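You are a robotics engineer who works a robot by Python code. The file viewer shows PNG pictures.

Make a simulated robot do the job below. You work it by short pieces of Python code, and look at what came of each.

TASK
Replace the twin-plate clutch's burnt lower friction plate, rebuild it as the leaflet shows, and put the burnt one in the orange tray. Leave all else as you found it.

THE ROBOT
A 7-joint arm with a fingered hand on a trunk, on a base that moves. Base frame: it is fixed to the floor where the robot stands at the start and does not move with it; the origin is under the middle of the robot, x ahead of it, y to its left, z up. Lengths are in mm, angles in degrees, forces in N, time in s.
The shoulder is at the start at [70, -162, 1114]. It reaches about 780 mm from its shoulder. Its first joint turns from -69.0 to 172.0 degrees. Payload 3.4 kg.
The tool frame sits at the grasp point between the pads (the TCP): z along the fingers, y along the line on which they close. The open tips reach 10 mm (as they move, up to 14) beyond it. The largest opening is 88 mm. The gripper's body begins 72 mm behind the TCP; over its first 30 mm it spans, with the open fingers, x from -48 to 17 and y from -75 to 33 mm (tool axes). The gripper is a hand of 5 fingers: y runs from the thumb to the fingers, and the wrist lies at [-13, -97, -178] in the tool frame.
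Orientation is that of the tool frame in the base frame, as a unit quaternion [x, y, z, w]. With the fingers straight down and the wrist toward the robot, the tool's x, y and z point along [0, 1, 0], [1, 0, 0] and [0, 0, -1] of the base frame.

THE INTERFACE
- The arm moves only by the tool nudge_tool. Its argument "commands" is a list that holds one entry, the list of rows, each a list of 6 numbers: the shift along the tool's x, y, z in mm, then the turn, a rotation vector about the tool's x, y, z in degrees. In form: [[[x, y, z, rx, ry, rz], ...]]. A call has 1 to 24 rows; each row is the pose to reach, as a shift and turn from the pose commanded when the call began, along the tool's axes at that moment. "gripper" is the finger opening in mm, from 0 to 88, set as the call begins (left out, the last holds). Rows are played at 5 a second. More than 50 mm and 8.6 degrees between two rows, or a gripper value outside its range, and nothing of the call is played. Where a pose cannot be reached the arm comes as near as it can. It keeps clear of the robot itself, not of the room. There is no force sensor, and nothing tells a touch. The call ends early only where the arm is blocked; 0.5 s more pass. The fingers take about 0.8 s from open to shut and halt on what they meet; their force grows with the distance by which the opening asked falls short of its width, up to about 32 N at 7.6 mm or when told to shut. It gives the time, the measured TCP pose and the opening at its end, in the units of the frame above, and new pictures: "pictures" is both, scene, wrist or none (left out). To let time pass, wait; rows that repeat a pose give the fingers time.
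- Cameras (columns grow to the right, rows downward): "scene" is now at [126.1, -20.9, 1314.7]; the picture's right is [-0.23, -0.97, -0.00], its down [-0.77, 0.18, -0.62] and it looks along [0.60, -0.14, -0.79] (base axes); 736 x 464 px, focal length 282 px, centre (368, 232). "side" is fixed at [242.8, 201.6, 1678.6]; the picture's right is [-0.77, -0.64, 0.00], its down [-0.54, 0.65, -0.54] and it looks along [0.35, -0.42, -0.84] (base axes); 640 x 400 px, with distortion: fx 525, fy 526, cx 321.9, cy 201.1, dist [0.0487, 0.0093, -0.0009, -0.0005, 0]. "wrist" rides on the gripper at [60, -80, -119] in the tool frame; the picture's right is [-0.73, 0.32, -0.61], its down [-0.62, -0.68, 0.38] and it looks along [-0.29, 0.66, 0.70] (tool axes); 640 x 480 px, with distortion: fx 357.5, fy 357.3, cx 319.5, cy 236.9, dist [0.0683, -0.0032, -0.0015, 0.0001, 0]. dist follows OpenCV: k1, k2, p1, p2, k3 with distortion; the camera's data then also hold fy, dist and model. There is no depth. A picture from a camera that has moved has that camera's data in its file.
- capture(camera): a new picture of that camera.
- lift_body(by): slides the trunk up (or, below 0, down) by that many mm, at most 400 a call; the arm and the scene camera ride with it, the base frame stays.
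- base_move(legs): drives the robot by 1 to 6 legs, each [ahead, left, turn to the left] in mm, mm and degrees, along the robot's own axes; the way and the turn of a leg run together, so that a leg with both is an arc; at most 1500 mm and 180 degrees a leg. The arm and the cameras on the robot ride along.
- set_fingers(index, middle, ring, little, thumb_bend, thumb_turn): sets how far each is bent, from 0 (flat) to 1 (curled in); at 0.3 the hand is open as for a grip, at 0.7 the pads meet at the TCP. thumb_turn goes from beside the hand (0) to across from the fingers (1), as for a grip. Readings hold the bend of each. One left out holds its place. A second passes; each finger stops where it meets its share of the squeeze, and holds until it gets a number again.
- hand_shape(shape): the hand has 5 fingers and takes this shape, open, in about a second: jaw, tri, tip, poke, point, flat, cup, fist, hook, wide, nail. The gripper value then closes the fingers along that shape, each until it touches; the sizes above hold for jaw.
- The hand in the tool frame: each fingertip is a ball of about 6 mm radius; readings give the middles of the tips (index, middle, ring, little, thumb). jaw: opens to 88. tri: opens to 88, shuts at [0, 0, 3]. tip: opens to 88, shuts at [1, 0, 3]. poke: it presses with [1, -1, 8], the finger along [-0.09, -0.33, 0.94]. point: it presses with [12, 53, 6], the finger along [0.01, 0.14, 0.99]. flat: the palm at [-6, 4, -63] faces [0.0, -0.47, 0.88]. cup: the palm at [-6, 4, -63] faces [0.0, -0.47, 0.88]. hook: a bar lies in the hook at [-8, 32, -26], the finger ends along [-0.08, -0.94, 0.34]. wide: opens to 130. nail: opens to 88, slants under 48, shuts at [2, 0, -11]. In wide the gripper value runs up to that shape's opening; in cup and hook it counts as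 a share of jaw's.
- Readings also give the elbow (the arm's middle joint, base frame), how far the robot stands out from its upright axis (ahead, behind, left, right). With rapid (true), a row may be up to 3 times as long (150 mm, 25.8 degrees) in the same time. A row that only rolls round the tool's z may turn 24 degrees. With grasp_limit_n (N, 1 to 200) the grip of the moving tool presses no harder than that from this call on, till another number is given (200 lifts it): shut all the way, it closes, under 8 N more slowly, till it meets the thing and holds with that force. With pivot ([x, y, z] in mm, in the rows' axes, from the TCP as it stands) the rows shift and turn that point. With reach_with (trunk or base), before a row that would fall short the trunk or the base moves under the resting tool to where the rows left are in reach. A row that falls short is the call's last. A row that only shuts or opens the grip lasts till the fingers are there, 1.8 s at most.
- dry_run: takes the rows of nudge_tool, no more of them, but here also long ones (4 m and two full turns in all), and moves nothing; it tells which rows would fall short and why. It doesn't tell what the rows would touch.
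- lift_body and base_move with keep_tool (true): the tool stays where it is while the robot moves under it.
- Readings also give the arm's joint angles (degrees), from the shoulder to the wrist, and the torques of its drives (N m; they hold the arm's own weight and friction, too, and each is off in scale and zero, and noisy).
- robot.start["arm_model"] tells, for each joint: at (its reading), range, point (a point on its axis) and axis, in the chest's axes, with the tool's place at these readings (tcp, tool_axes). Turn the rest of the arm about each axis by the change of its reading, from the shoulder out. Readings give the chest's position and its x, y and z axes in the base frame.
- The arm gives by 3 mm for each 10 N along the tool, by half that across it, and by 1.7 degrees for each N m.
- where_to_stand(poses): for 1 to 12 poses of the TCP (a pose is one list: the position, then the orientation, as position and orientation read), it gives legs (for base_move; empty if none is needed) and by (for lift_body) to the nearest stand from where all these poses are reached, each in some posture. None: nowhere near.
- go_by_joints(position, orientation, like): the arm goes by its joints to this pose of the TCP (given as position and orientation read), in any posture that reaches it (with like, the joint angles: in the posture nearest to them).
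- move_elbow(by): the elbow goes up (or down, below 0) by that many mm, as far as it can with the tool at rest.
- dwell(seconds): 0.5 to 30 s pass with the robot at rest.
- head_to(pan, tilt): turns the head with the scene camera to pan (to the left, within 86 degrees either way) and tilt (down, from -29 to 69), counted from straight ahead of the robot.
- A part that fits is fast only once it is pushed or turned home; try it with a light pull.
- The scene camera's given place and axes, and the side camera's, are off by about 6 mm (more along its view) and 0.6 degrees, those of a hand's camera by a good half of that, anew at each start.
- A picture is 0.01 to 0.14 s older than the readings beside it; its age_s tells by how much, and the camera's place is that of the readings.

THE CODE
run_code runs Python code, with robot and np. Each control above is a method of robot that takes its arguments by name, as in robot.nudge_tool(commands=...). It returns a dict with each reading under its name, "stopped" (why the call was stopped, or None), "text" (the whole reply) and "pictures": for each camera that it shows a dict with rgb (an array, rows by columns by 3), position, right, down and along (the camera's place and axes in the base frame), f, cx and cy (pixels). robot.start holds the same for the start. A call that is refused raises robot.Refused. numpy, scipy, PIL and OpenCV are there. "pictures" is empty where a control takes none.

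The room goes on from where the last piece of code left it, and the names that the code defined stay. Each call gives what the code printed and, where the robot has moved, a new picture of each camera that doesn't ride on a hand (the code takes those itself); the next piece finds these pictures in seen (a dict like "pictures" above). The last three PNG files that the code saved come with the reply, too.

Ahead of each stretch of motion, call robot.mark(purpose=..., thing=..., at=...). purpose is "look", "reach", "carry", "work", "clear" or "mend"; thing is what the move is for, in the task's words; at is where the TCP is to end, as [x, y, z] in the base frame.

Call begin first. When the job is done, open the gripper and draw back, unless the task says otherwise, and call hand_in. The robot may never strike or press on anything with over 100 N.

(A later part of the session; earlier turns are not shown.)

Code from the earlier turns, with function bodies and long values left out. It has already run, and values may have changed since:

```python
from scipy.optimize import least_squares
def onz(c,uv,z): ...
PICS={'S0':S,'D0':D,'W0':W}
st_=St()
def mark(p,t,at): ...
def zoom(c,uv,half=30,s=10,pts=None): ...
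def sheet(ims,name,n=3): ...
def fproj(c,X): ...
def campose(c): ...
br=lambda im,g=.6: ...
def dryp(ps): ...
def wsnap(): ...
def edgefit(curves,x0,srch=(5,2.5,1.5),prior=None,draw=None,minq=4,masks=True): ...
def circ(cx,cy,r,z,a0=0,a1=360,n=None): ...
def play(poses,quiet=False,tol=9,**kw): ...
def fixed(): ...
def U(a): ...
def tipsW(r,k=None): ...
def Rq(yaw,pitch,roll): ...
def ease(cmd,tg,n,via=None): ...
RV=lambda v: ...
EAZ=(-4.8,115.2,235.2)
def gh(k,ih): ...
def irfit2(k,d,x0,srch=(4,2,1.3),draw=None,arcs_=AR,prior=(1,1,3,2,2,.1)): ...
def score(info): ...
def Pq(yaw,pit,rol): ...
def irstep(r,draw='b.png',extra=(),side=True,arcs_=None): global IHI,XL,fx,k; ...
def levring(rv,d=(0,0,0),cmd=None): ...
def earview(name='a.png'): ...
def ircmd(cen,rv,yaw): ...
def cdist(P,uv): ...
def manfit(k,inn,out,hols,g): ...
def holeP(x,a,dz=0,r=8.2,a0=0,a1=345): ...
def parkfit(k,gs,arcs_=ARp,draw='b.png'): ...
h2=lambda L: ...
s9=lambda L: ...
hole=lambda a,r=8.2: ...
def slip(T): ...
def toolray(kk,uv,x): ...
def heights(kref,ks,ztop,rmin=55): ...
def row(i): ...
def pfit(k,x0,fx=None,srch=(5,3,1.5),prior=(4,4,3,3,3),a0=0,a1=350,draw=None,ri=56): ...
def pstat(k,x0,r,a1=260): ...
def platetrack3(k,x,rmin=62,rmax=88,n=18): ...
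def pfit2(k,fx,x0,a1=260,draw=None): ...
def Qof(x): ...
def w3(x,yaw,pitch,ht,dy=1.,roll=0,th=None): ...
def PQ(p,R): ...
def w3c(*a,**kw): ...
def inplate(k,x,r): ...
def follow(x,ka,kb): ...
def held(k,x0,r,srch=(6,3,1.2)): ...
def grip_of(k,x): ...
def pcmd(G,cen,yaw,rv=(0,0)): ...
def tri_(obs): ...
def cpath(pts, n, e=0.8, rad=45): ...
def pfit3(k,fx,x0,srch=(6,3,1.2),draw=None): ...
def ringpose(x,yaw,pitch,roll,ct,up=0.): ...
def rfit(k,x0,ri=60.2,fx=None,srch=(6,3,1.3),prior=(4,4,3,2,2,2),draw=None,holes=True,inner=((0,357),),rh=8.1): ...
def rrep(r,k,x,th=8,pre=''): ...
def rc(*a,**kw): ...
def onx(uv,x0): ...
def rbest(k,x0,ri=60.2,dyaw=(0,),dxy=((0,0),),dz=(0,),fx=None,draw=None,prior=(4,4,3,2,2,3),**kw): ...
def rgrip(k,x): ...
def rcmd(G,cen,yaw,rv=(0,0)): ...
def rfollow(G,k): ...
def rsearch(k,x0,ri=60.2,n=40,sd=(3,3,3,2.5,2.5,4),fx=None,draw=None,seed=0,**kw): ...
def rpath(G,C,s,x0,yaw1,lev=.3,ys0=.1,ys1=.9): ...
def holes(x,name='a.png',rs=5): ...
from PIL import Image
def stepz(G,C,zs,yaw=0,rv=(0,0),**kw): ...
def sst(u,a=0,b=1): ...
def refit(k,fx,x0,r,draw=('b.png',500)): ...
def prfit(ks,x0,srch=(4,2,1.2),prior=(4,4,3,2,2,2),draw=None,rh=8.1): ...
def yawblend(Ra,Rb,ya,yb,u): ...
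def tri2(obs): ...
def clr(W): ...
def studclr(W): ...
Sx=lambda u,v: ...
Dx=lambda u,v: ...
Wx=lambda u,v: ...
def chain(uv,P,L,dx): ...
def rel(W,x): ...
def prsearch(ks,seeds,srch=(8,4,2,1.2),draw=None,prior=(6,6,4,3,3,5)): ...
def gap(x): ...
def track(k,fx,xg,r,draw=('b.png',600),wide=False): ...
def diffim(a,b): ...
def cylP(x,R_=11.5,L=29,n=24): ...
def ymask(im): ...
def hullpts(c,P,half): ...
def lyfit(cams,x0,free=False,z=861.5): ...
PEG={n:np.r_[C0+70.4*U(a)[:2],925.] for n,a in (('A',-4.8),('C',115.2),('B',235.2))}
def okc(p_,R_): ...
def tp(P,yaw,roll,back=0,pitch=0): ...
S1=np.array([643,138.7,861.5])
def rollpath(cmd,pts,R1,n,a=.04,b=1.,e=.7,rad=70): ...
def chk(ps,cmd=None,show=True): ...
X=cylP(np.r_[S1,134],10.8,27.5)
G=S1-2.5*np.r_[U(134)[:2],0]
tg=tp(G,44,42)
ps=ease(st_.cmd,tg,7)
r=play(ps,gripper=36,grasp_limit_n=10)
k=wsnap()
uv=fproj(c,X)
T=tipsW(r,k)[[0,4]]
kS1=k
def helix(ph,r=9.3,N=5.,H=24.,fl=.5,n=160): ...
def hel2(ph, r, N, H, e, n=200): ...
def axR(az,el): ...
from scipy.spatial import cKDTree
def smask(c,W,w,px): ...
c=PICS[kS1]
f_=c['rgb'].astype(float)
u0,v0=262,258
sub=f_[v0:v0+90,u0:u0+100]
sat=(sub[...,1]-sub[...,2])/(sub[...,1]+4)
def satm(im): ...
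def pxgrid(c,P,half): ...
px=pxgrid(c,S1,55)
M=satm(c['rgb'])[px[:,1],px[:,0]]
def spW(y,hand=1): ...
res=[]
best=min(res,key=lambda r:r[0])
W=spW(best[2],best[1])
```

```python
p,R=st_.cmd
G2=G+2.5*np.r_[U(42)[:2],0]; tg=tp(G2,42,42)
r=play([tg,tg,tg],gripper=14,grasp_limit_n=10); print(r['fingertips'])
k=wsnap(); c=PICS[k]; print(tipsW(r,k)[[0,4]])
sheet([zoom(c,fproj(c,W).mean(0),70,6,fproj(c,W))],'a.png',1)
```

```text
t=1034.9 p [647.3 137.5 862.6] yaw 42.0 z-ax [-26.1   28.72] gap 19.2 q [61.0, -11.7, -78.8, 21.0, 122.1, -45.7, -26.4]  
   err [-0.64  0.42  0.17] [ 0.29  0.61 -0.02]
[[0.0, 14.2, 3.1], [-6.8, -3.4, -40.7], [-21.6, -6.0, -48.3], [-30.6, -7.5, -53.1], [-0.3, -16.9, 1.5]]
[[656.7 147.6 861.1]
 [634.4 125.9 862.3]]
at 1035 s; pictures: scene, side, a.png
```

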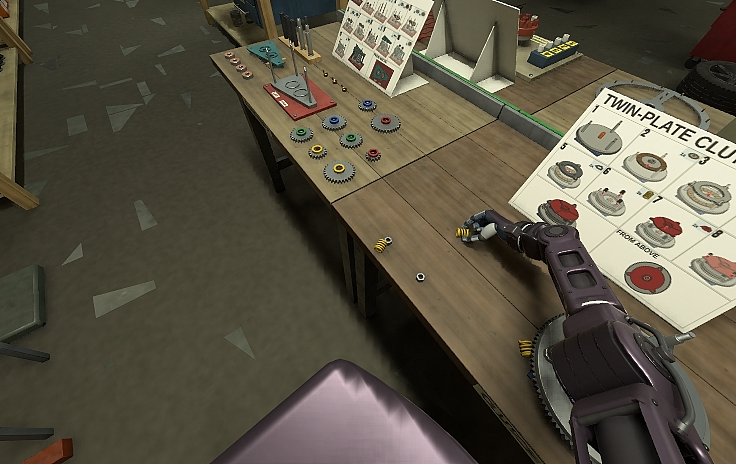

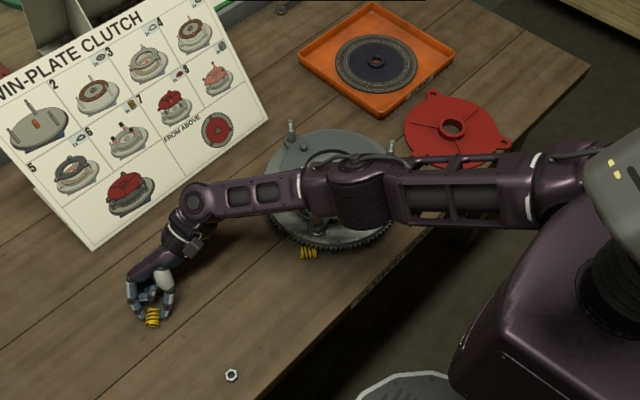

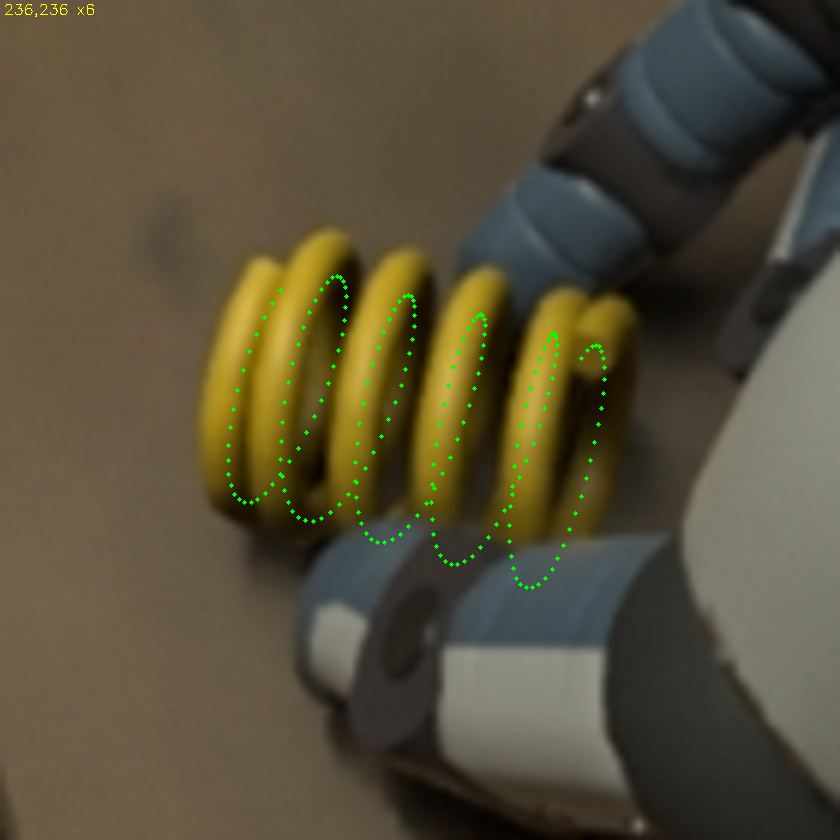

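```python
p0,R0=st_.cmd
tg=tp(PEG['A']+[0,0,38],50,-48)
P,s=cpath([p0,p0+[0,-15,110],[640,-60,1003],[tg[0][0]-2,tg[0][1]+8,1003],tg[0]],28,e=.7,rad=70)
ps=[(p_,Rq(42+8*np.clip((u-.03)/.8,0,1),0,42-90*(.5*sst(u,.02,.85)+.5*np.clip((u-.02)/.83,0,1)))) for p_,u in zip(P,s)]
print(chk(ps)); print(dryp(ps[:24])); print(dryp(ps[4:]))
```

```text
[648. 136. 869.] 6 0.0 cam [612.  57. 997.] stud 259 zmin 866
[648. 135. 877.] 9 0.7 cam [ 611.   57. 1006.] stud 258 zmin 875
[648. 134. 888.] 11 1.5 cam [ 609.   57. 1018.] stud 257 zmin 886
[648. 132. 901.] 13 2.0 cam [ 606.   59. 1032.] stud 256 zmin 898
[648. 129. 915.] 15 2.5 cam [ 603.   60. 1047.] stud 254 zmin 913
[648. 124. 931.] 16 3.2 cam [ 598.   60. 1064.] stud 251 zmin 928
[648. 116. 947.] 18 3.8 cam [ 592.   58. 1080.] stud 245 zmin 944
[647. 104. 961.] 19 4.4 cam [ 585.   53. 1094.] stud 236 zmin 958
[646.  87. 973.] 20 5.0 cam [ 577.   44. 1105.] stud 225 zmin 970
[646.  68. 981.] 21 5.6 cam [ 567.   33. 1110.] stud 207 zmin 978
[645.  47. 985.] 22 6.0 cam [ 557.   21. 1111.] stud 188 zmin 982
[644.  25. 989.] 22 6.3 cam [ 547.    7. 1109.] stud 169 zmin 986
[643.   2. 993.] 23 6.5 cam [ 536.   -7. 1105.] stud 150 zmin 989
[642. -20. 996.] 23 6.5 cam [ 527.  -22. 1100.] stud 133 zmin 993
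[641. -43. 998.] 23 6.4 cam [ 518.  -38. 1093.] stud 118 zmin 996
[ 641.  -66. 1001.] 23 6.1 cam [ 510.  -55. 1085.] stud 105 zmin 998
[ 641.  -88. 1002.] 22 5.6 cam [ 504.  -73. 1075.] stud 96 zmin 999
[ 641. -110. 1003.] 22 5.1 cam [ 500.  -92. 1066.] stud 91 zmin 1000
[ 641. -131. 1003.] 21 4.4 cam [ 496. -111. 1057.] stud 91 zmin 1001
[ 641. -151. 1003.] 20 3.7 cam [ 494. -131. 1049.] stud 81 zmin 1001
[ 641. -170. 1003.] 19 3.0 cam [ 492. -149. 1043.] stud 67 zmin 1001
[ 641. -188. 1003.] 18 2.1 cam [ 491. -167. 1038.] stud 55 zmin 1001
[ 641. -204. 1002.] 16 0.0 cam [ 491. -183. 1037.] stud 46 zmin 1000
[ 642. -218.  997.] 15 0.0 cam [ 492. -197. 1032.] stud 34 zmin 995
[ 642. -228.  989.] 13 0.0 cam [ 492. -206. 1024.] stud 24 zmin 987
[ 643. -233.  979.] 11 0.0 cam [ 493. -212. 1014.] stud 18 zmin 977
[ 643. -236.  971.] 9 0.0 cam [ 493. -214. 1006.] stud 16 zmin 969
[ 643. -237.  965.] 6 0.0 cam [ 494. -216. 1000.] stud 15 zmin 963
[22.9  6.5]
every row is in reach
fingertips at the last pose, as now bent (base frame): [[653.0, -209.0, 995.0], [621.0, -204.0, 1030.0], [622.0, -209.0, 1045.0], [624.0, -212.0, 1055.0], [633.0, -232.0, 995.0]]
every row is in reach
fingertips at the last pose, as now bent (base frame): [[655.0, -228.0, 962.0], [623.0, -223.0, 997.0], [624.0, -228.0, 1012.0], [626.0, -231.0, 1023.0], [634.0, -251.0, 963.0]]
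at 1035 s; pictures: scene, side
```

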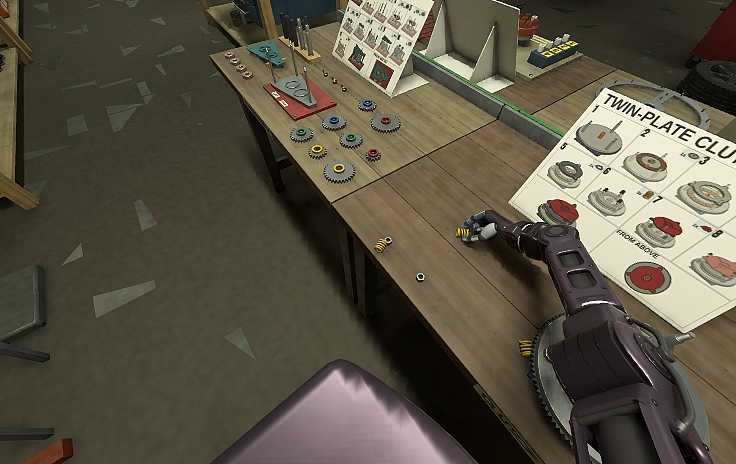

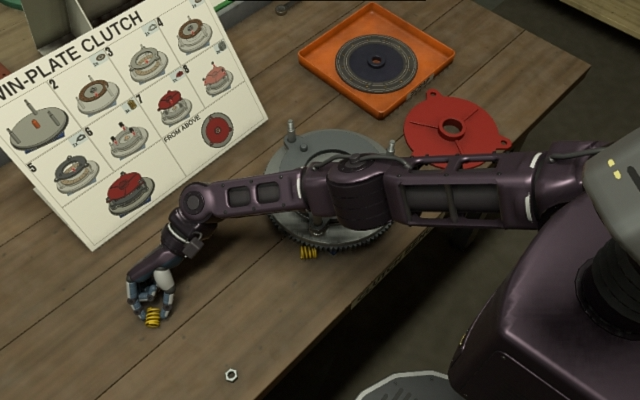

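```python
mark('carry','first spring',tg[0]); r=play(ps[:4]); print(r['fingertips'])
k=wsnap(); c=PICS[k]; pc,Rcp=campose(c)
sheet([zoom(PICS[kk],(308,300),70,5) for kk in ('W505',k)],'a.png',2); psA=ps
```

```text
t=1036.3 p [647.3 132.1 899.8] yaw 42.4 z-ax [-24.13  26.25] gap 17.4 q [67.8, -1.8, -91.2, 44.7, 119.4, -36.9, -7.9]  
   err [-0.64  0.26 -1.08] [ 0.31  0.44 -0.07]
[[0.0, 14.2, 3.1], [-6.2, -2.0, -49.1], [-21.6, -4.9, -53.5], [-31.2, -4.7, -58.4], [-0.3, -16.4, 2.1]]
at 1036 s; pictures: scene, side, a.png
```

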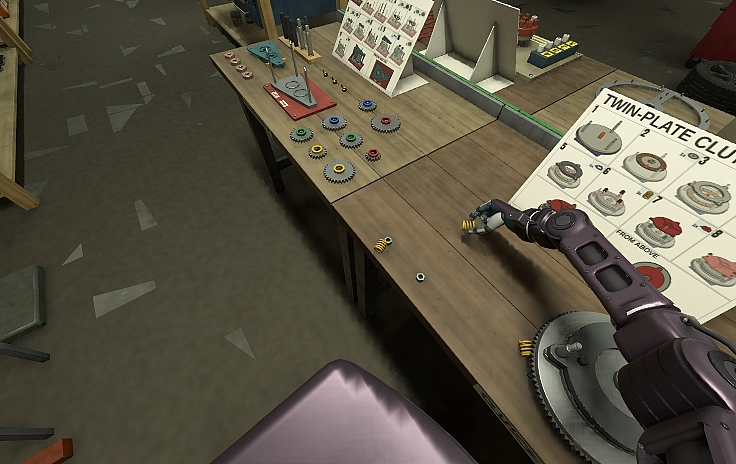

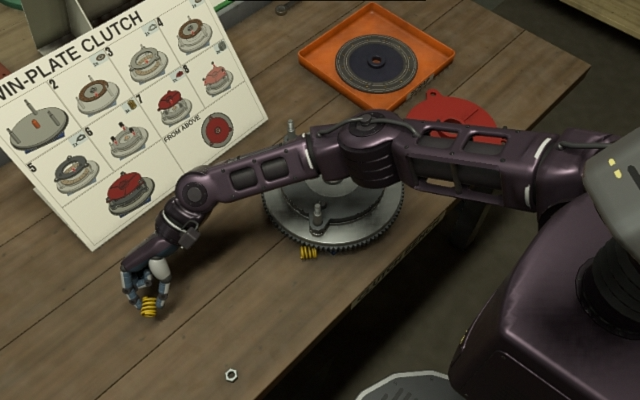

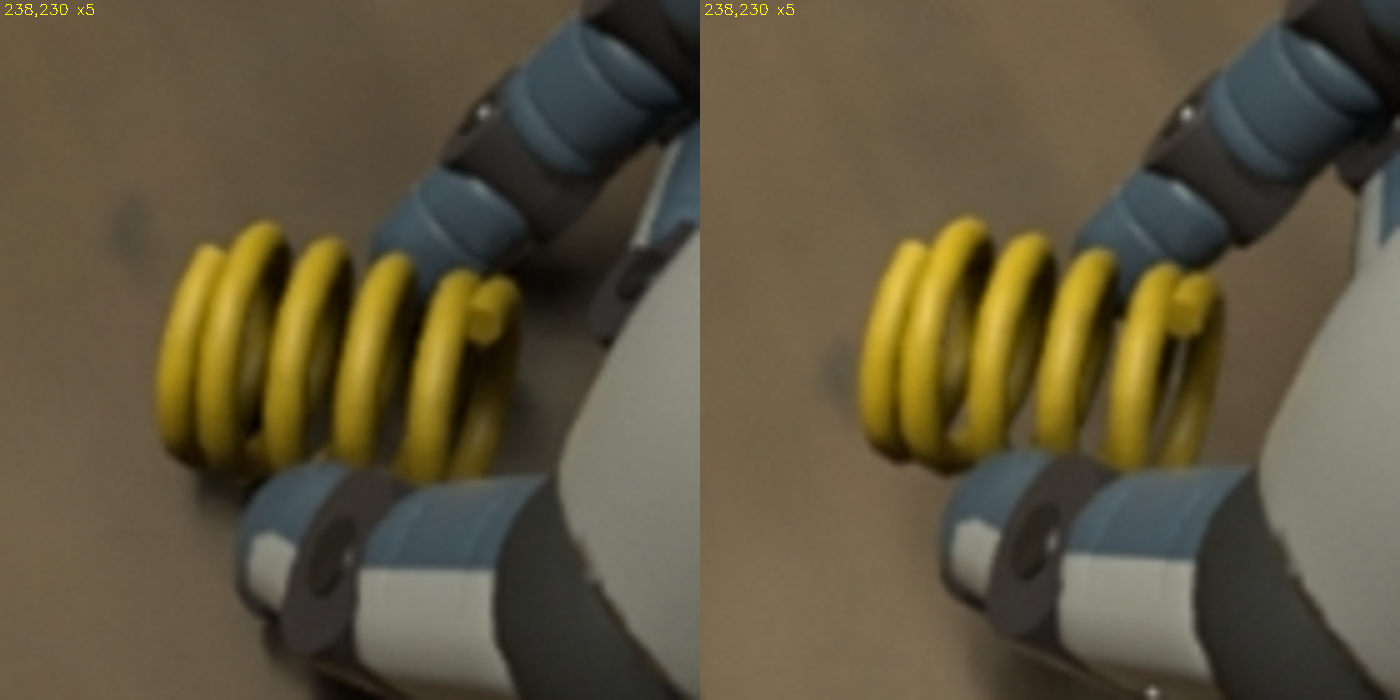

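```python
r=play(psA[4:]); print(r['fingertips'],r['elbow'])
k=wsnap(); a,b=fixed(); c=PICS[k]; Image.fromarray(c['rgb']).resize((1280,960),Image.BICUBIC).save('c.png')
sheet([zoom(PICS[b],fproj(PICS[b],(PEG['A']+[0,0,20])[None])[0],35,10),zoom(c,(290,290),70,5)],'a.png',2); print(k,a,b)
```

```text
t=1041.7 p [ 642.8 -238.8  963.9] yaw 50.2 z-ax [ 32.29 -27.04] gap 17.2 q [92.0, 49.0, -123.6, 121.9, 7.0, -60.5, 44.2]  
   err [-0.65 -1.74 -1.11] [0.29 0.65 0.24]
[[0.0, 14.2, 3.1], [-7.9, -2.3, -49.5], [-20.8, -4.0, -55.2], [-31.2, -4.7, -58.4], [-0.3, -16.4, 2.1]] [409.3, -448.9, 1220.8]
W507 S181 D181
at 1042 s; pictures: scene, side, c.png, a.png
```

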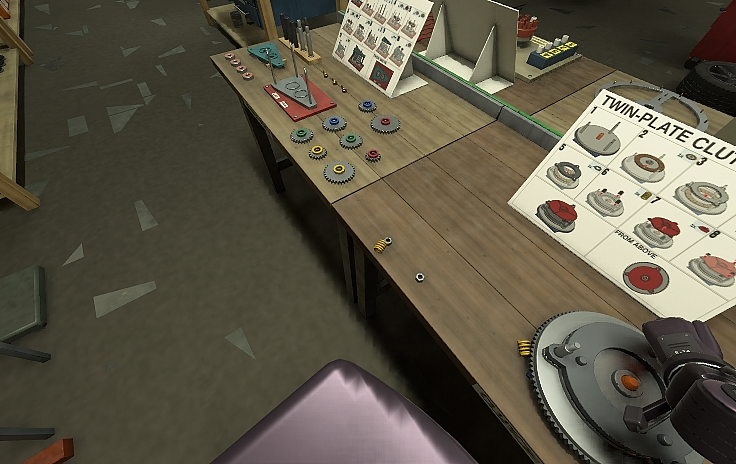

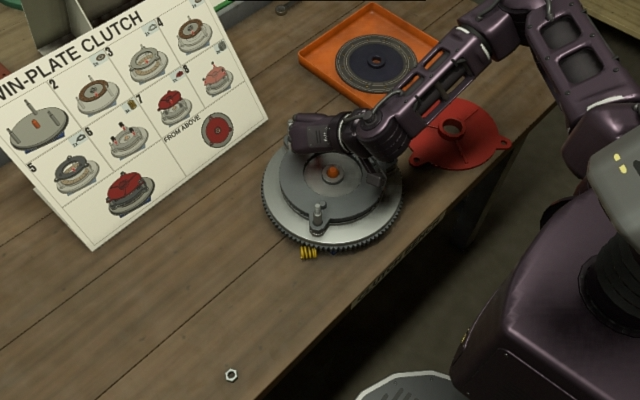

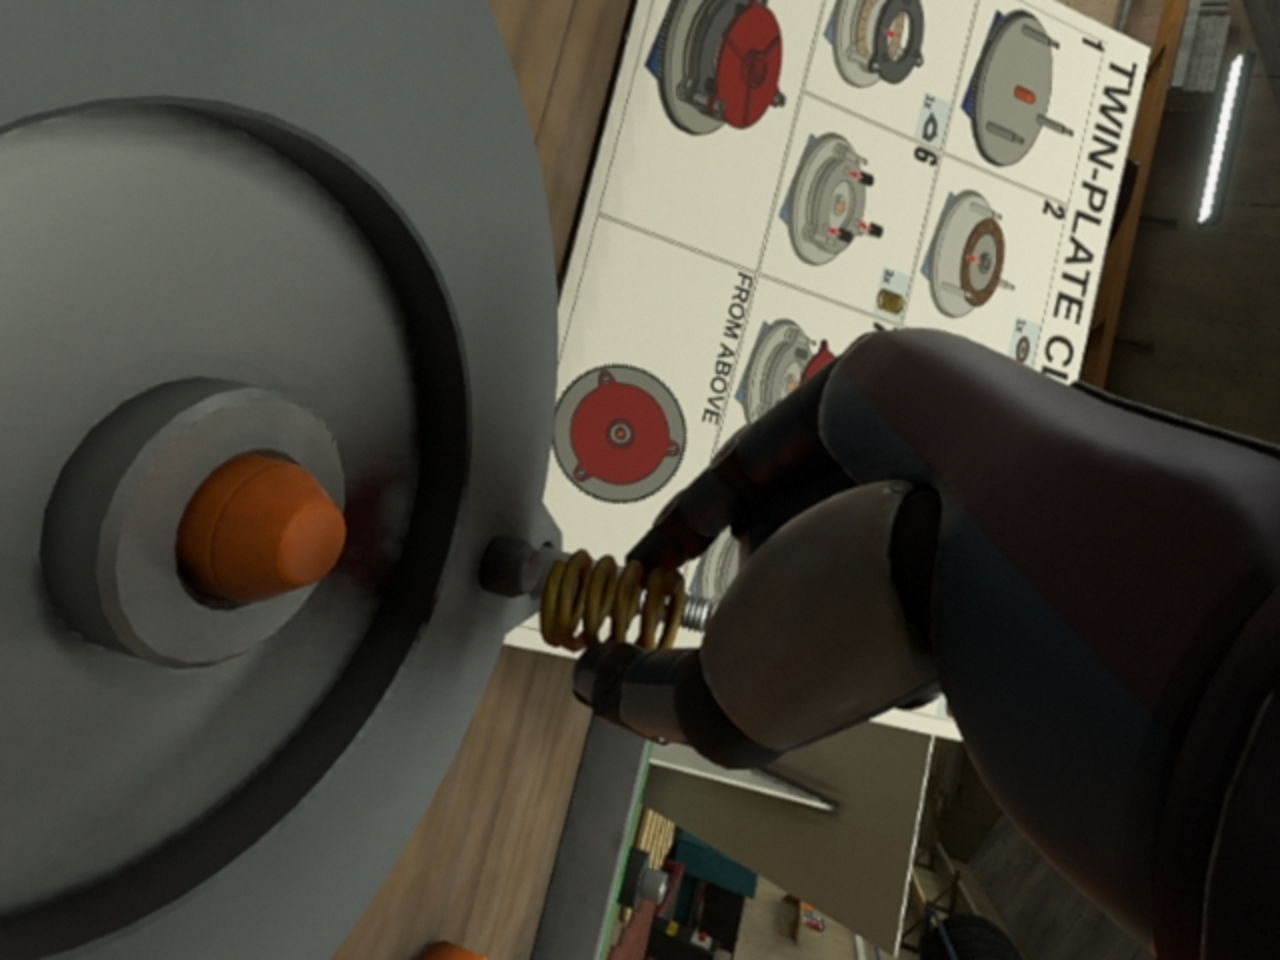

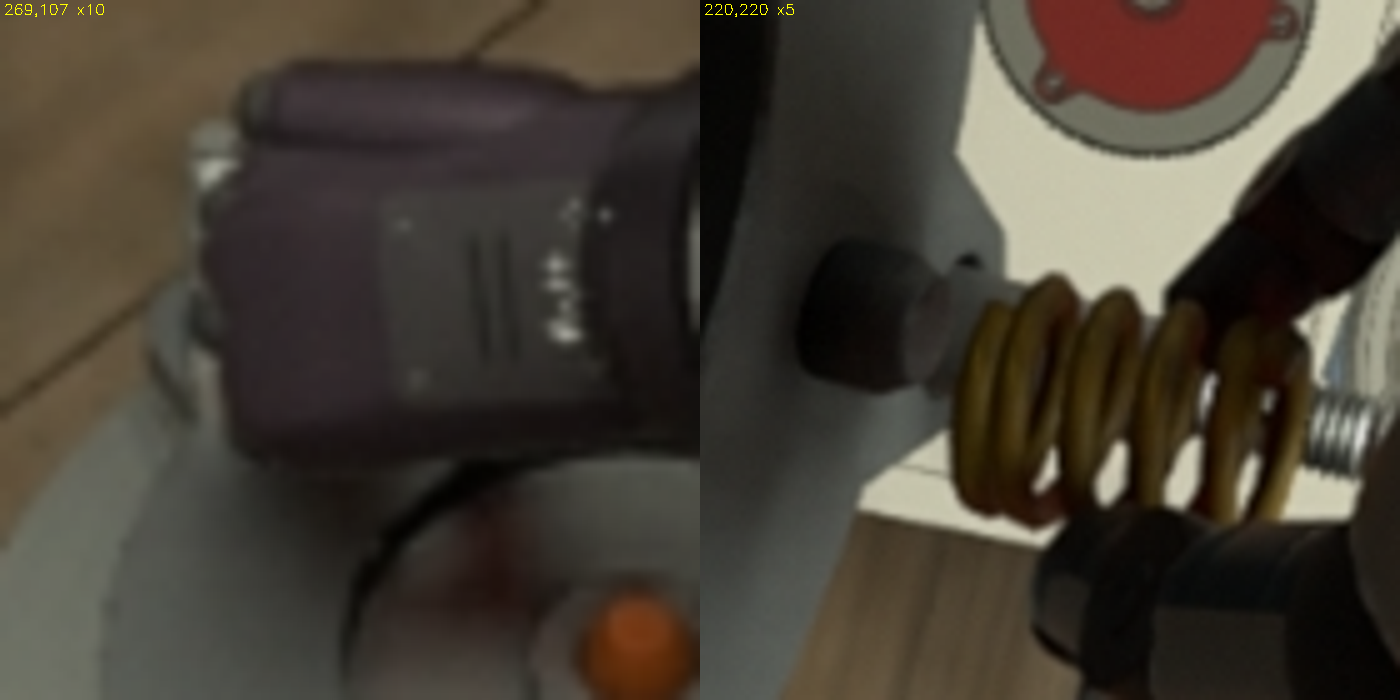

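```python
def cyl(P,r,z,n=24,a0=0,a1=360): 
    t=np.radians(np.linspace(a0,a1,n,endpoint=(a1-a0)<360)); return np.c_[P[0]+r*np.cos(t),P[1]+r*np.sin(t),np.full(n,z)]
c=PICS['W507']; cb=dict(c); cb['rgb']=br(c['rgb'],.55)
Xp=np.vstack([cyl(PEG['A'],6.75,925),cyl(PEG['A'],6.75,933),cyl(PEG['A'],4.5,936)])
# spring from the pick picture, carried along
pa,Ra=campose(PICS['W505']); pb,Rb=campose(c); Wn=(W-pa)@Ra@Rb.T+pb
print(Wn.mean(0), pb, c['position'])
sheet([zoom(cb,(290,292),58,12,np.vstack([fproj(c,Xp),fproj(c,Wn)]))],'a.png',1)
```

```text
[ 643.85 -240.55  957.28] [ 643.18 -237.97  962.9 ] [ 489.15 -216.49  998.29]
at 1042 s; pictures: a.png
```

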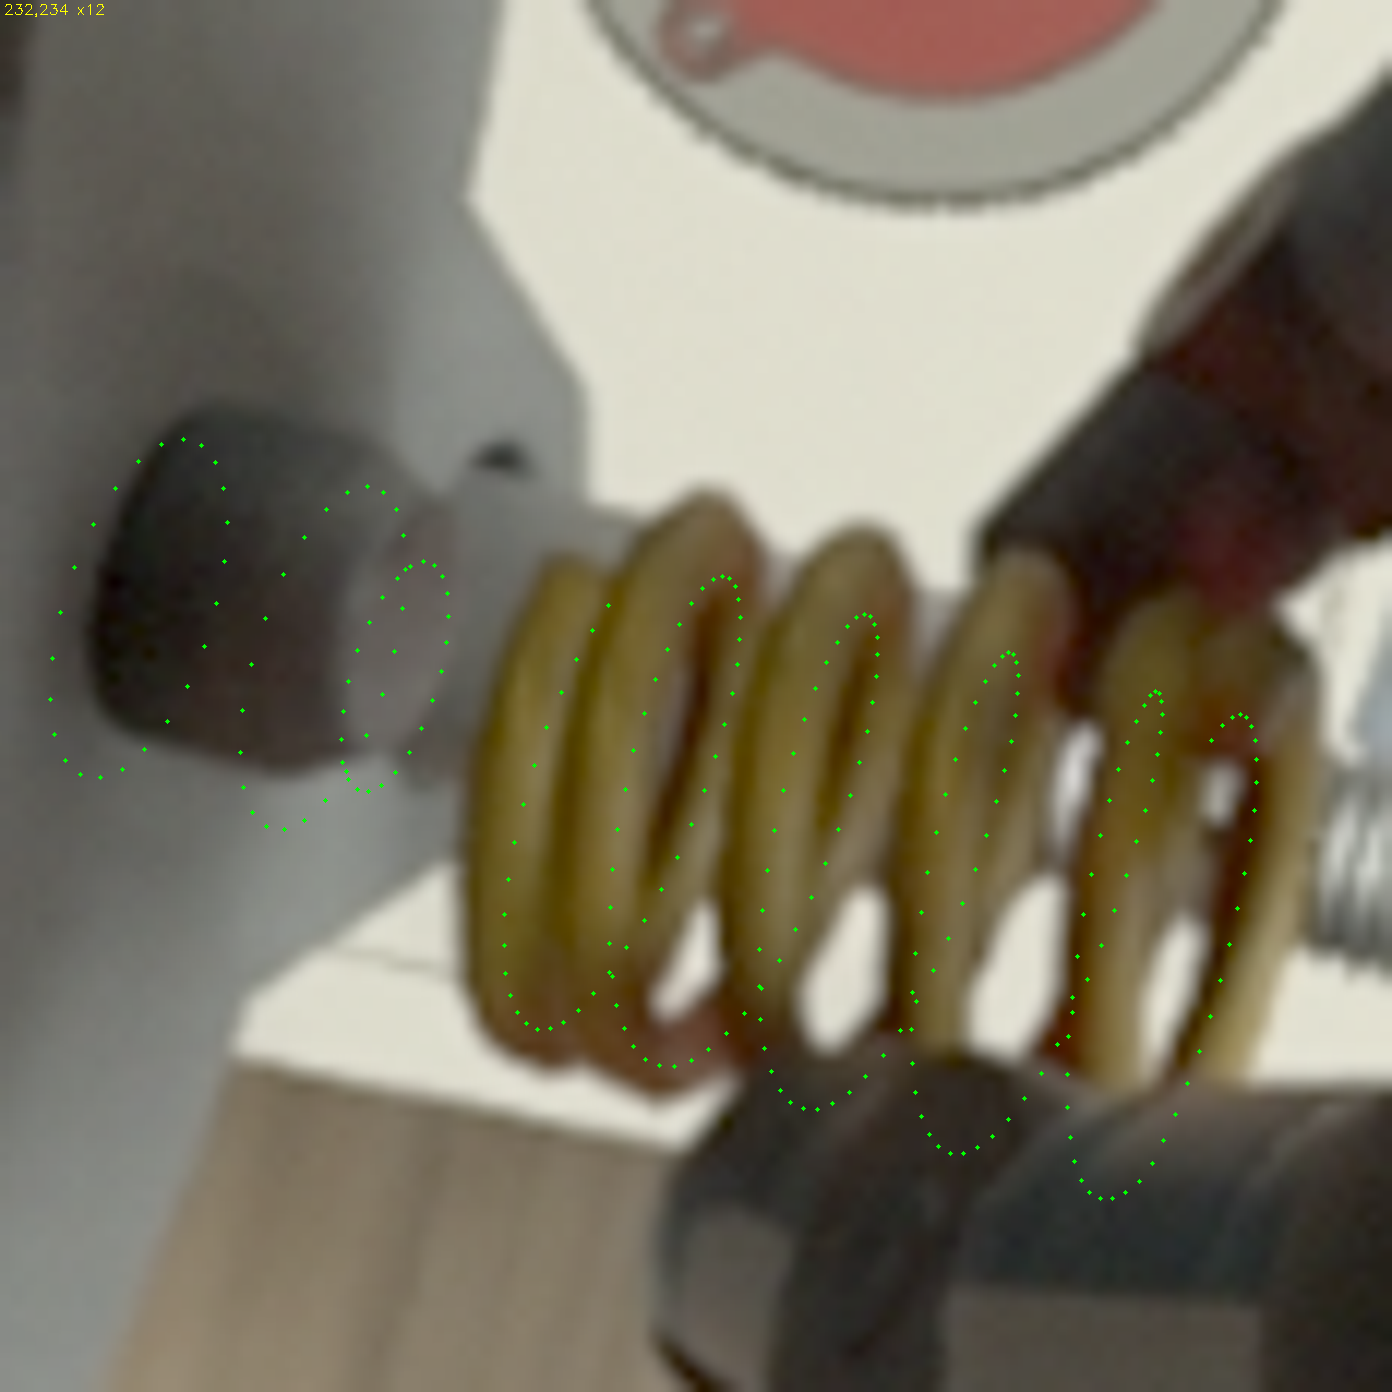

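```python
print(EAZ)
c=PICS['W507']
cur=[('W507',lambda x:circ(x[0],x[1],52,x[2],-60,100,60)),('W507',lambda x:circ(x[0],x[1],94.8,x[2],8,60,30)),('W507',lambda x:circ(x[0],x[1],94.8,x[2],-60,-18,30))]
for z0 in (925,926.5):
    x,info=edgefit(cur,[574.3,-231.8,z0],srch=(5,3,1.5),prior=[3,3,3],minq=2,masks=False,draw=('b.png',900)); print(x,info)
# peg outline by hand (zoom px)
zp=lambda q,o=(232,234),s=12:(np.array(q,float)+.5)/s-.5+o
base=zp([(210,402),(140,480),(88,630),(110,722)]); top=zp([(435,497),(375,560),(340,670),(360,745),(415,700),(455,580)])
for z in (925,926,927):
    B=onz(c,base,z); o=least_squares(lambda y:np.linalg.norm(B[:,:2]-y,axis=1)-6.9,[645,-237]); print(z,o.x,o.fun,np.linalg.norm(o.x-x[:2]),onz(c,top,z+9.5).mean(0))
```

```text
(-4.8, 115.2, 235.2)
[ 573.51 -231.46  924.97] 43:0.24 27:0.54 29:0.30
[ 573.52 -231.46  924.97] 43:0.25 27:0.53 29:0.30
925 [ 647.91 -237.06] [ 0.03 -0.23  0.29 -0.2 ] 74.60516701834416 [ 647.84 -236.94  934.5 ]
926 [ 645.87 -236.8 ] [-0.02 -0.2   0.31 -0.25] 72.5510696951329 [ 645.35 -236.62  935.5 ]
927 [ 643.83 -236.54] [-0.07 -0.18  0.33 -0.3 ] 70.49768932197017 [ 642.87 -236.3   936.5 ]
at 1042 s; pictures: b.png
```

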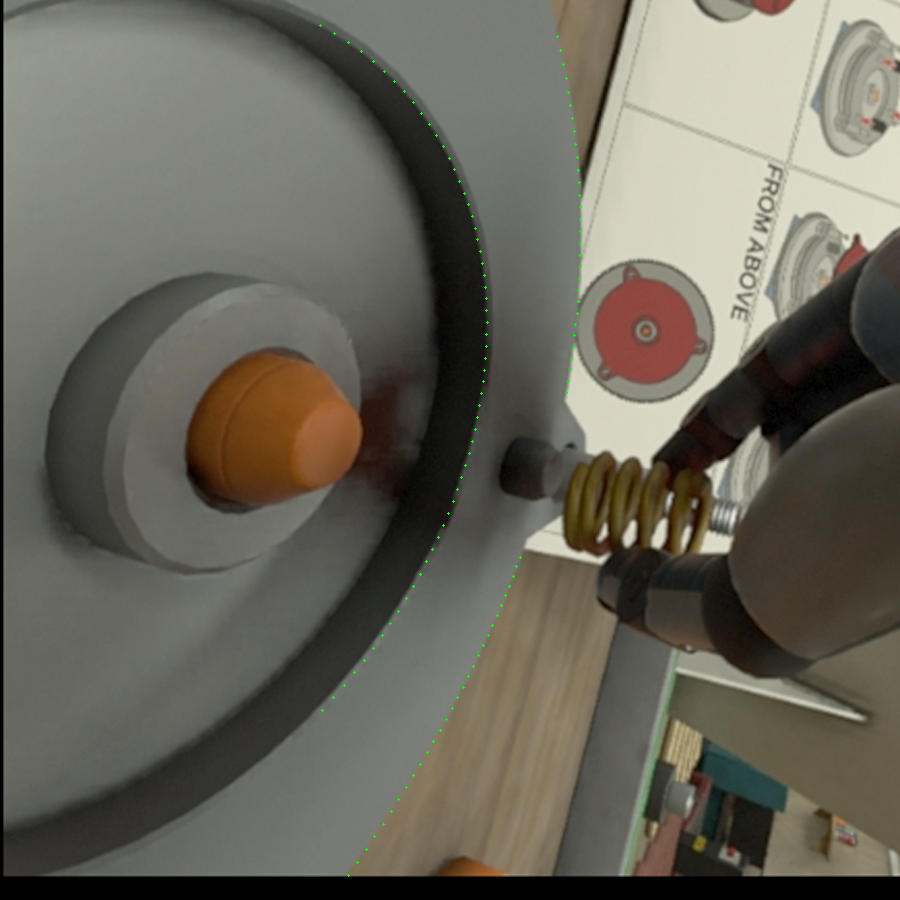

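```python
def pegpts(P,z=925): return np.vstack([cyl(P,6.9,z,16),cyl(P,4.6,z+9.5,12)])
ims=[]
for kk,az,half in (('S181',115.2,15),('S181',235.2,15),('D181',115.2,15),('D180',-4.8,15),('W502',115.2,60),('W502',-4.8,30)):
    if kk not in PICS: continue
    c=PICS[kk]; cb=dict(c); cb['rgb']=br(c['rgb'],.55); P=np.r_[np.array([574.3,-231.8])+70.4*U(az)[:2],925]
    pts=np.vstack([pegpts(P),circ(574.3,-231.8,52,925,az-40,az+40),circ(574.3,-231.8,94.8,925,az-40,az+40)])
    ims.append(zoom(cb,fproj(c,(P+[0,0,4])[None])[0],half,240//half,fproj(c,pts)))
sheet(ims,'a.png',3)
```

```text
at 1042 s; pictures: a.png
```

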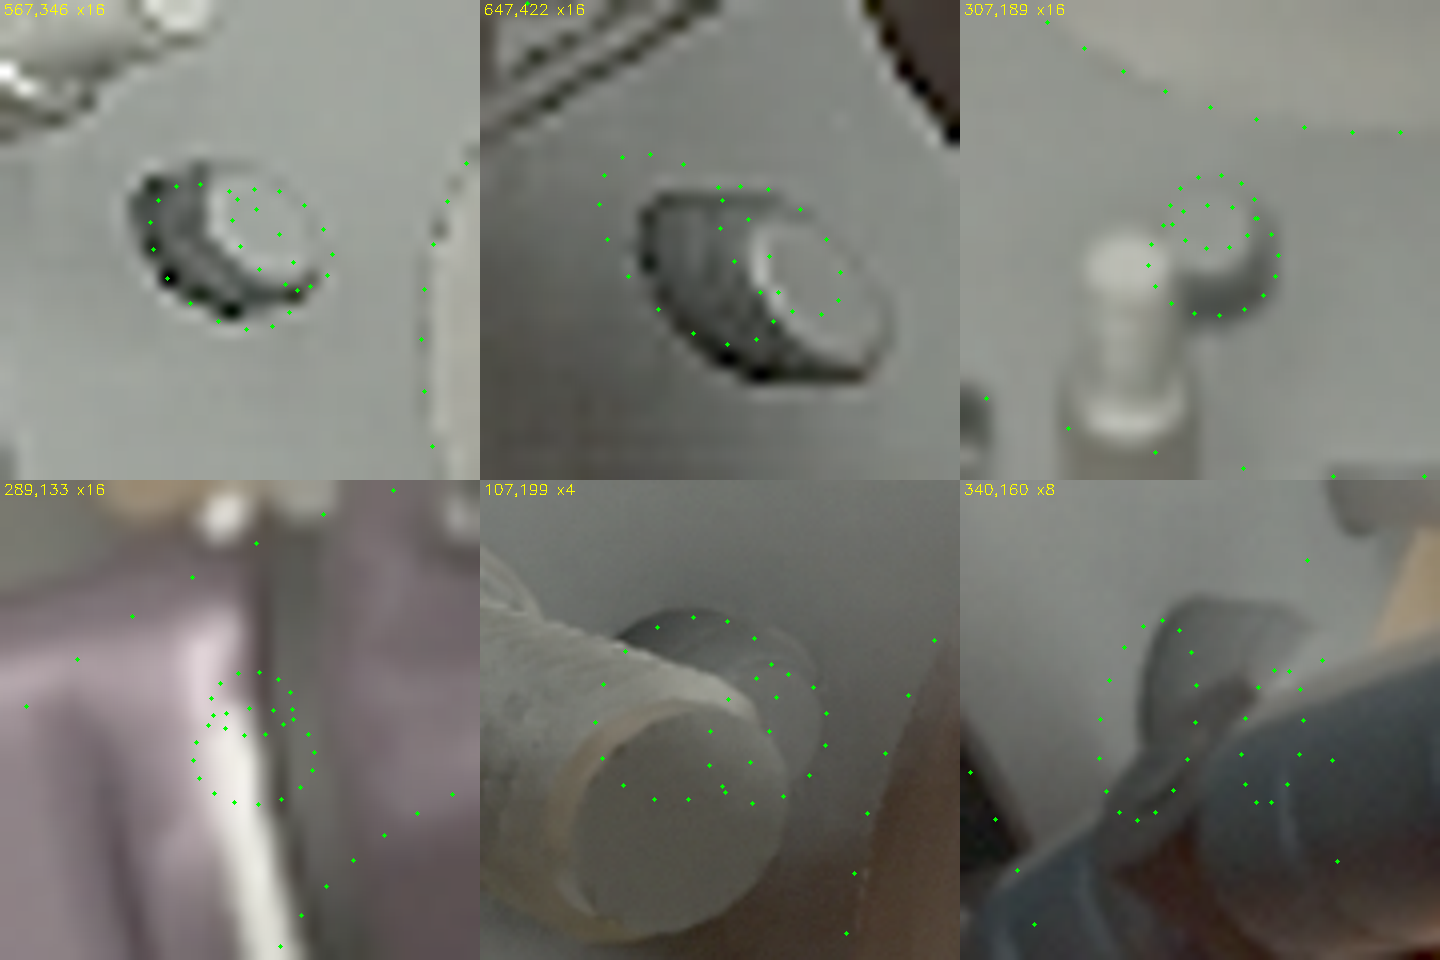

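```python
for n_,az in (('A',-4.5),('C',115.5),('B',235.5)): PEG[n_]=np.r_[np.array([574.3,-231.8])+73.5*U(az)[:2],925]
HL=lambda ph:hel2(ph,9.1,5,23.,0.02)
def sfit(k,P0,R0,ph0,w=2.05,half=48,prior=(1.5,1.5,1.5,6,6,40),draw=None,tipw=.7):
    """spring pose in the camera's world: centre, axis (R0[:,2]); thumb/finger pixels left out"""
    c=PICS[k]; px=pxgrid(c,P0,half); M=satm(c['rgb'])[px[:,1],px[:,0]]
    pc,Rcp=campose(c); T=np.array(c['tips'])[[0,4]]@Rcp.T+pc
    # thumb hides the spring: mask a capsule from the thumb tip backward
    th=np.array([T[1]+Rcp@np.array([-.05*s,-.12*s,-s]) for s in np.linspace(0,35,15)]); keep=smask(c,th,9.,px)<.01
    px,M=px[keep],M[keep]
    def Wof(y): return HL(ph0+y[5])@(R0@RV([y[3],y[4],0])).T+P0+y[:3]
    def res(y):
        Rr=R0@RV([y[3],y[4],0]); d=T.mean(0)-P0-y[:3]; d=d-(d@Rr[:,2])*Rr[:,2]
        return np.r_[(smask(c,Wof(y),w,px)-M)*.6,y/np.array(prior),d/tipw]
    o=min((least_squares(res,[0,0,0,0,0,d],x_scale=[1,1,1,3,3,20],diff_step=None,loss='soft_l1',f_scale=.5) for d in (-30,0,30)),key=lambda o:o.cost); y=o.x
    Rr=R0@RV([y[3],y[4],0]); P=P0+y[:3]
    if draw:
        cb=dict(c); cb['rgb']=br(c['rgb'],.6); sheet([zoom(cb,fproj(c,P[None])[0],50,8,fproj(c,Wof(y)))],draw,1)
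    return P,Rr,ph0+y[5],T.mean(0),o.cost
Rs0=axR(131.42,0); Ps0=np.array([642.63,139.74,861.2])
out=sfit('W505',Ps0,Rs0,206); print(out[0],out[1][:,2],out[2:])
def carry_(P,R,k0,k1):
    pa,Ra=campose(PICS[k0]); pb,Rb=campose(PICS[k1]); return Rb@Ra.T@(P-pa)+pb,Rb@Ra.T@R
P6,R6=carry_(out[0],out[1],'W505','W506'); o6=sfit('W506',P6,R6,out[2],draw='b.png'); print(o6[0],o6[1][:,2],o6[2:])
P7,R7=carry_(o6[0],o6[1],'W506','W507'); print(P7,R7[:,2]*57.3); o7=sfit('W507',P7,R7,o6[2],draw='a.png'); print(o7[0],o7[1][:,2]*57.3,o7[2:])
```

```text
[642.87 139.99 862.36] [-0.67  0.74 -0.02] (np.float64(203.29176228411885), array([645.55, 136.76, 861.71]), np.float64(19.781436643027465))
[642.23 134.36 899.92] [-0.68  0.73 -0.08] (np.float64(189.61512442541894), array([644.6 , 131.69, 898.34]), np.float64(20.915800604635365))
[ 642.65 -238.91  957.8 ] [  0.02  -1.29 -57.29]
[ 643.78 -239.97  957.36] [ -3.93  -0.73 -57.16] (np.float64(184.26252920569036), array([ 644.02, -240.1 ,  961.25]), np.float64(95.87464844225198))
at 1042 s; pictures: b.png, a.png
```

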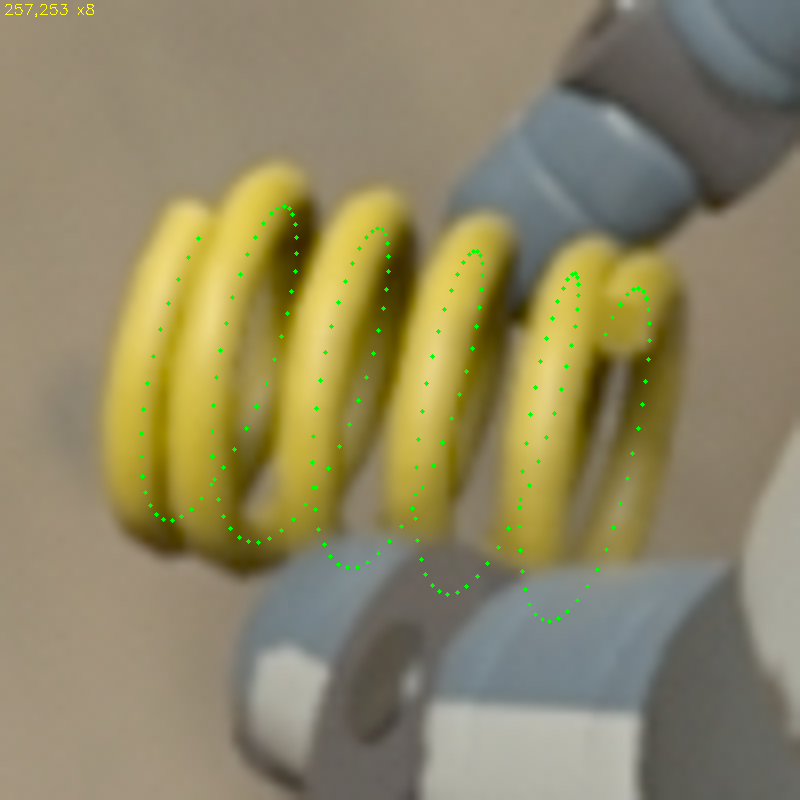

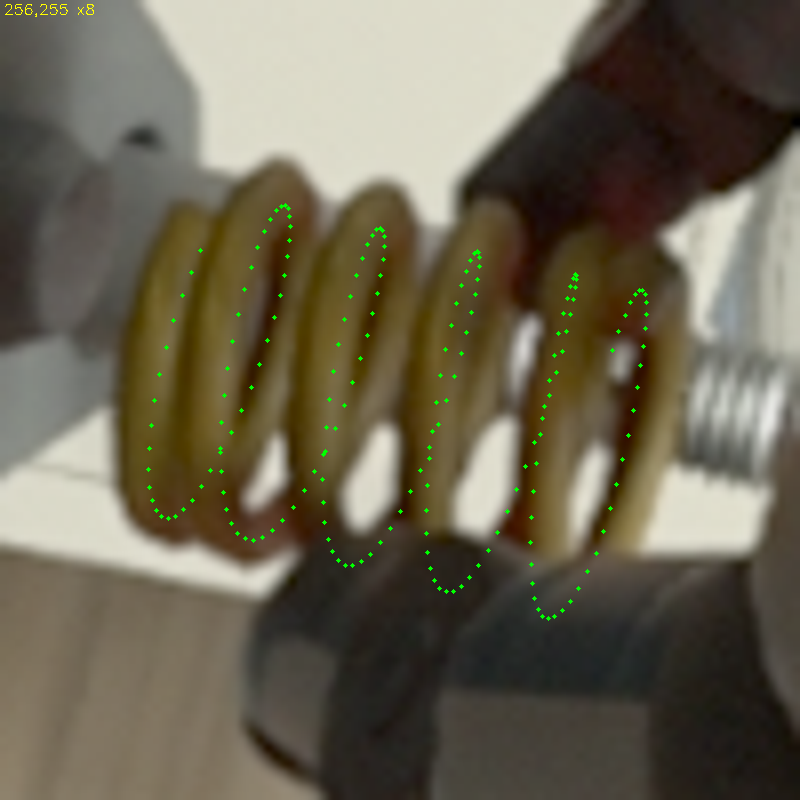

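```python
p,R=st_.cmd
r=play(ease(st_.cmd,(p+[4,2.3,-7],R),3))
def pegview(name='a.png',P=None,half=58):
    global k
    k=wsnap(); c=PICS[k]; cb=dict(c); cb['rgb']=br(c['rgb'],.55); pc,Rcp=campose(c); T=(np.array(c['tips'])[[0,4]]@Rcp.T+pc)
    print(k,'tips',np.round(T,1),'mid',np.round(T.mean(0),1))
    sheet([zoom(cb,(285,290),half,8,None if P is None else fproj(c,P))],name,1); return c
c=pegview(P=pegpts([647.2,-237.]))
P8,R8=carry_(o6[0],o6[1],'W506',k); print(P8,R8[:,2]*57.3); o8=sfit(k,P8,R8,o6[2]); print(o8[0],o8[1][:,2]*57.3,o8[2:])
cur=[(k,lambda x:circ(x[0],x[1],52,x[2],-60,100,60)),(k,lambda x:circ(x[0],x[1],94.8,x[2],8,60,30)),(k,lambda x:circ(x[0],x[1],94.8,x[2],-60,-18,30))]
print(edgefit(cur,[573.5,-231.5,925],srch=(3,2,1.5),prior=[3,3,3],minq=2,masks=False))
```

```text
t=1042.7 p [ 648.1 -235.5  956.5] yaw 50.2 z-ax [ 32.29 -27.04] gap 17.2 q [90.7, 47.8, -123.2, 120.1, 6.3, -60.1, 44.7]  
   err [ 0.65 -0.74 -1.51] [0.29 0.65 0.24]
W508 tips [[ 658.6 -225.3  954.8]
 [ 638.6 -248.5  955.8]] mid [ 648.6 -236.9  955.3]
[ 647.2  -235.72  951.83] [ -0.05  -1.36 -57.28]
[ 648.08 -237.    951.4 ] [ -4.07  -0.32 -57.15] (np.float64(190.1656957090509), array([ 648.58, -236.9 ,  955.28]), np.float64(109.29096959676922))
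(array([ 572.77, -231.38,  926.84]), '44:0.25 28:0.30 25:0.19')
at 1043 s; pictures: scene, side, a.png
```

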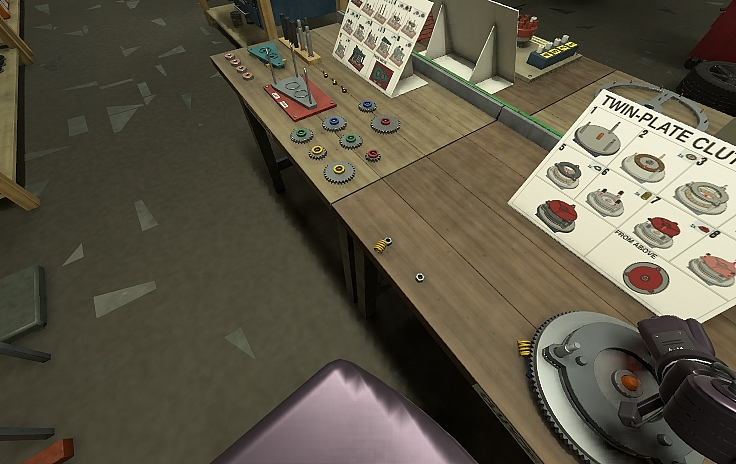

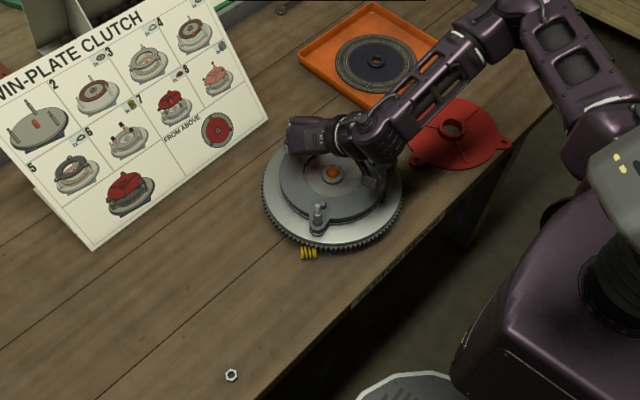

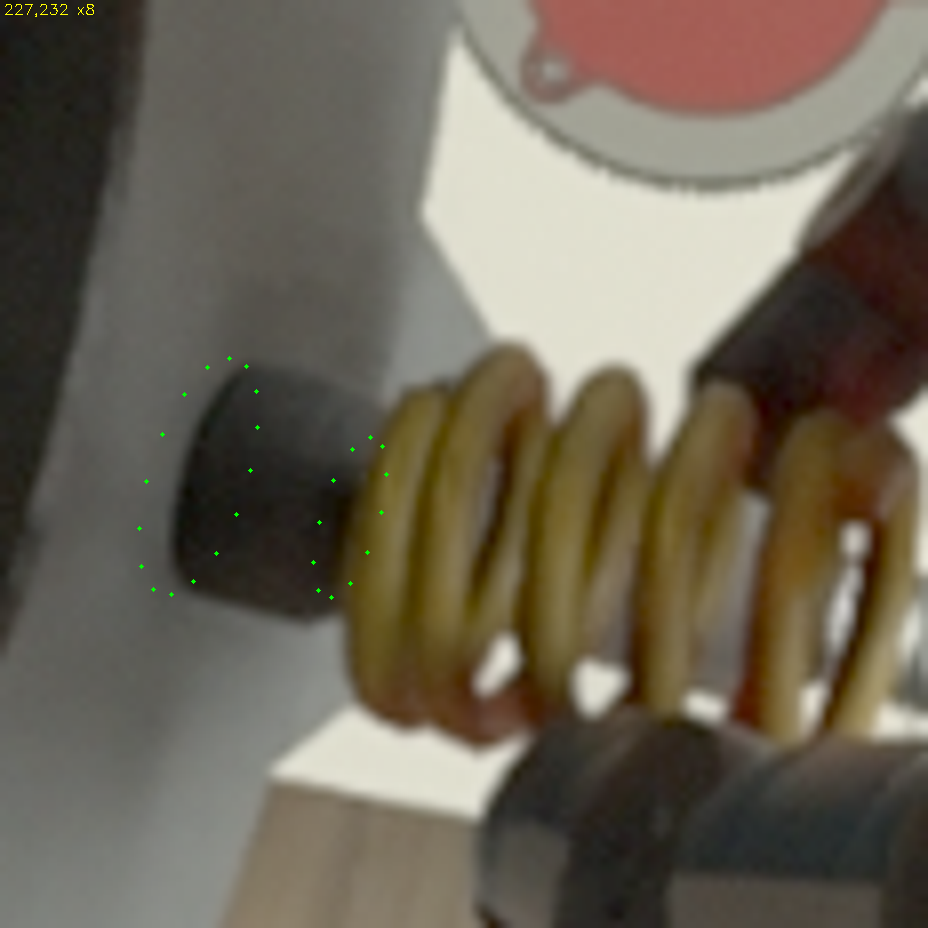

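```python
p,R=st_.cmd
r=play([(p+[-.7,-.3,-dz],R) for dz in (2.5,5.5,8.5,10.5)])
c=pegview(P=pegpts([646.4,-237.],926.8))
P8,R8=carry_(o6[0],o6[1],'W506',k); print(P8,R8[:,2]*57.3); o8=sfit(k,P8,R8,o6[2]); print(o8[0],o8[1][:,2]*57.3,o8[2:])
cur=[(k,lambda x:circ(x[0],x[1],52,x[2],-60,100,60)),(k,lambda x:circ(x[0],x[1],94.8,x[2],8,60,30)),(k,lambda x:circ(x[0],x[1],94.8,x[2],-60,-18,30))]
print(edgefit(cur,[573.5,-231.5,926],srch=(3,2,1.5),prior=[3,3,3],minq=2,masks=False))
```

```text
t=1043.9 p [ 646.  -236.4  946.6] yaw 50.2 z-ax [ 32.29 -27.04] gap 17.2 q [88.9, 47.7, -123.2, 119.2, 4.6, -59.9, 45.4]  
   err [-0.75 -1.34 -0.91] [0.29 0.65 0.24]
W509 tips [[ 657.  -226.8  944.1]
 [ 637.1 -249.9  945.1]] mid [ 647.1 -238.4  944.6]
[ 645.67 -237.16  941.16] [ -0.11  -1.29 -57.29]
[ 646.91 -238.46  940.69] [ -4.86   1.44 -57.08] (np.float64(189.56124084952054), array([ 647.06, -238.35,  944.61]), np.float64(123.2644841930256))
(array([ 572.45, -231.77,  925.75]), '40:0.28 28:0.46 25:0.35')
at 1044 s; pictures: scene, side, a.png
```

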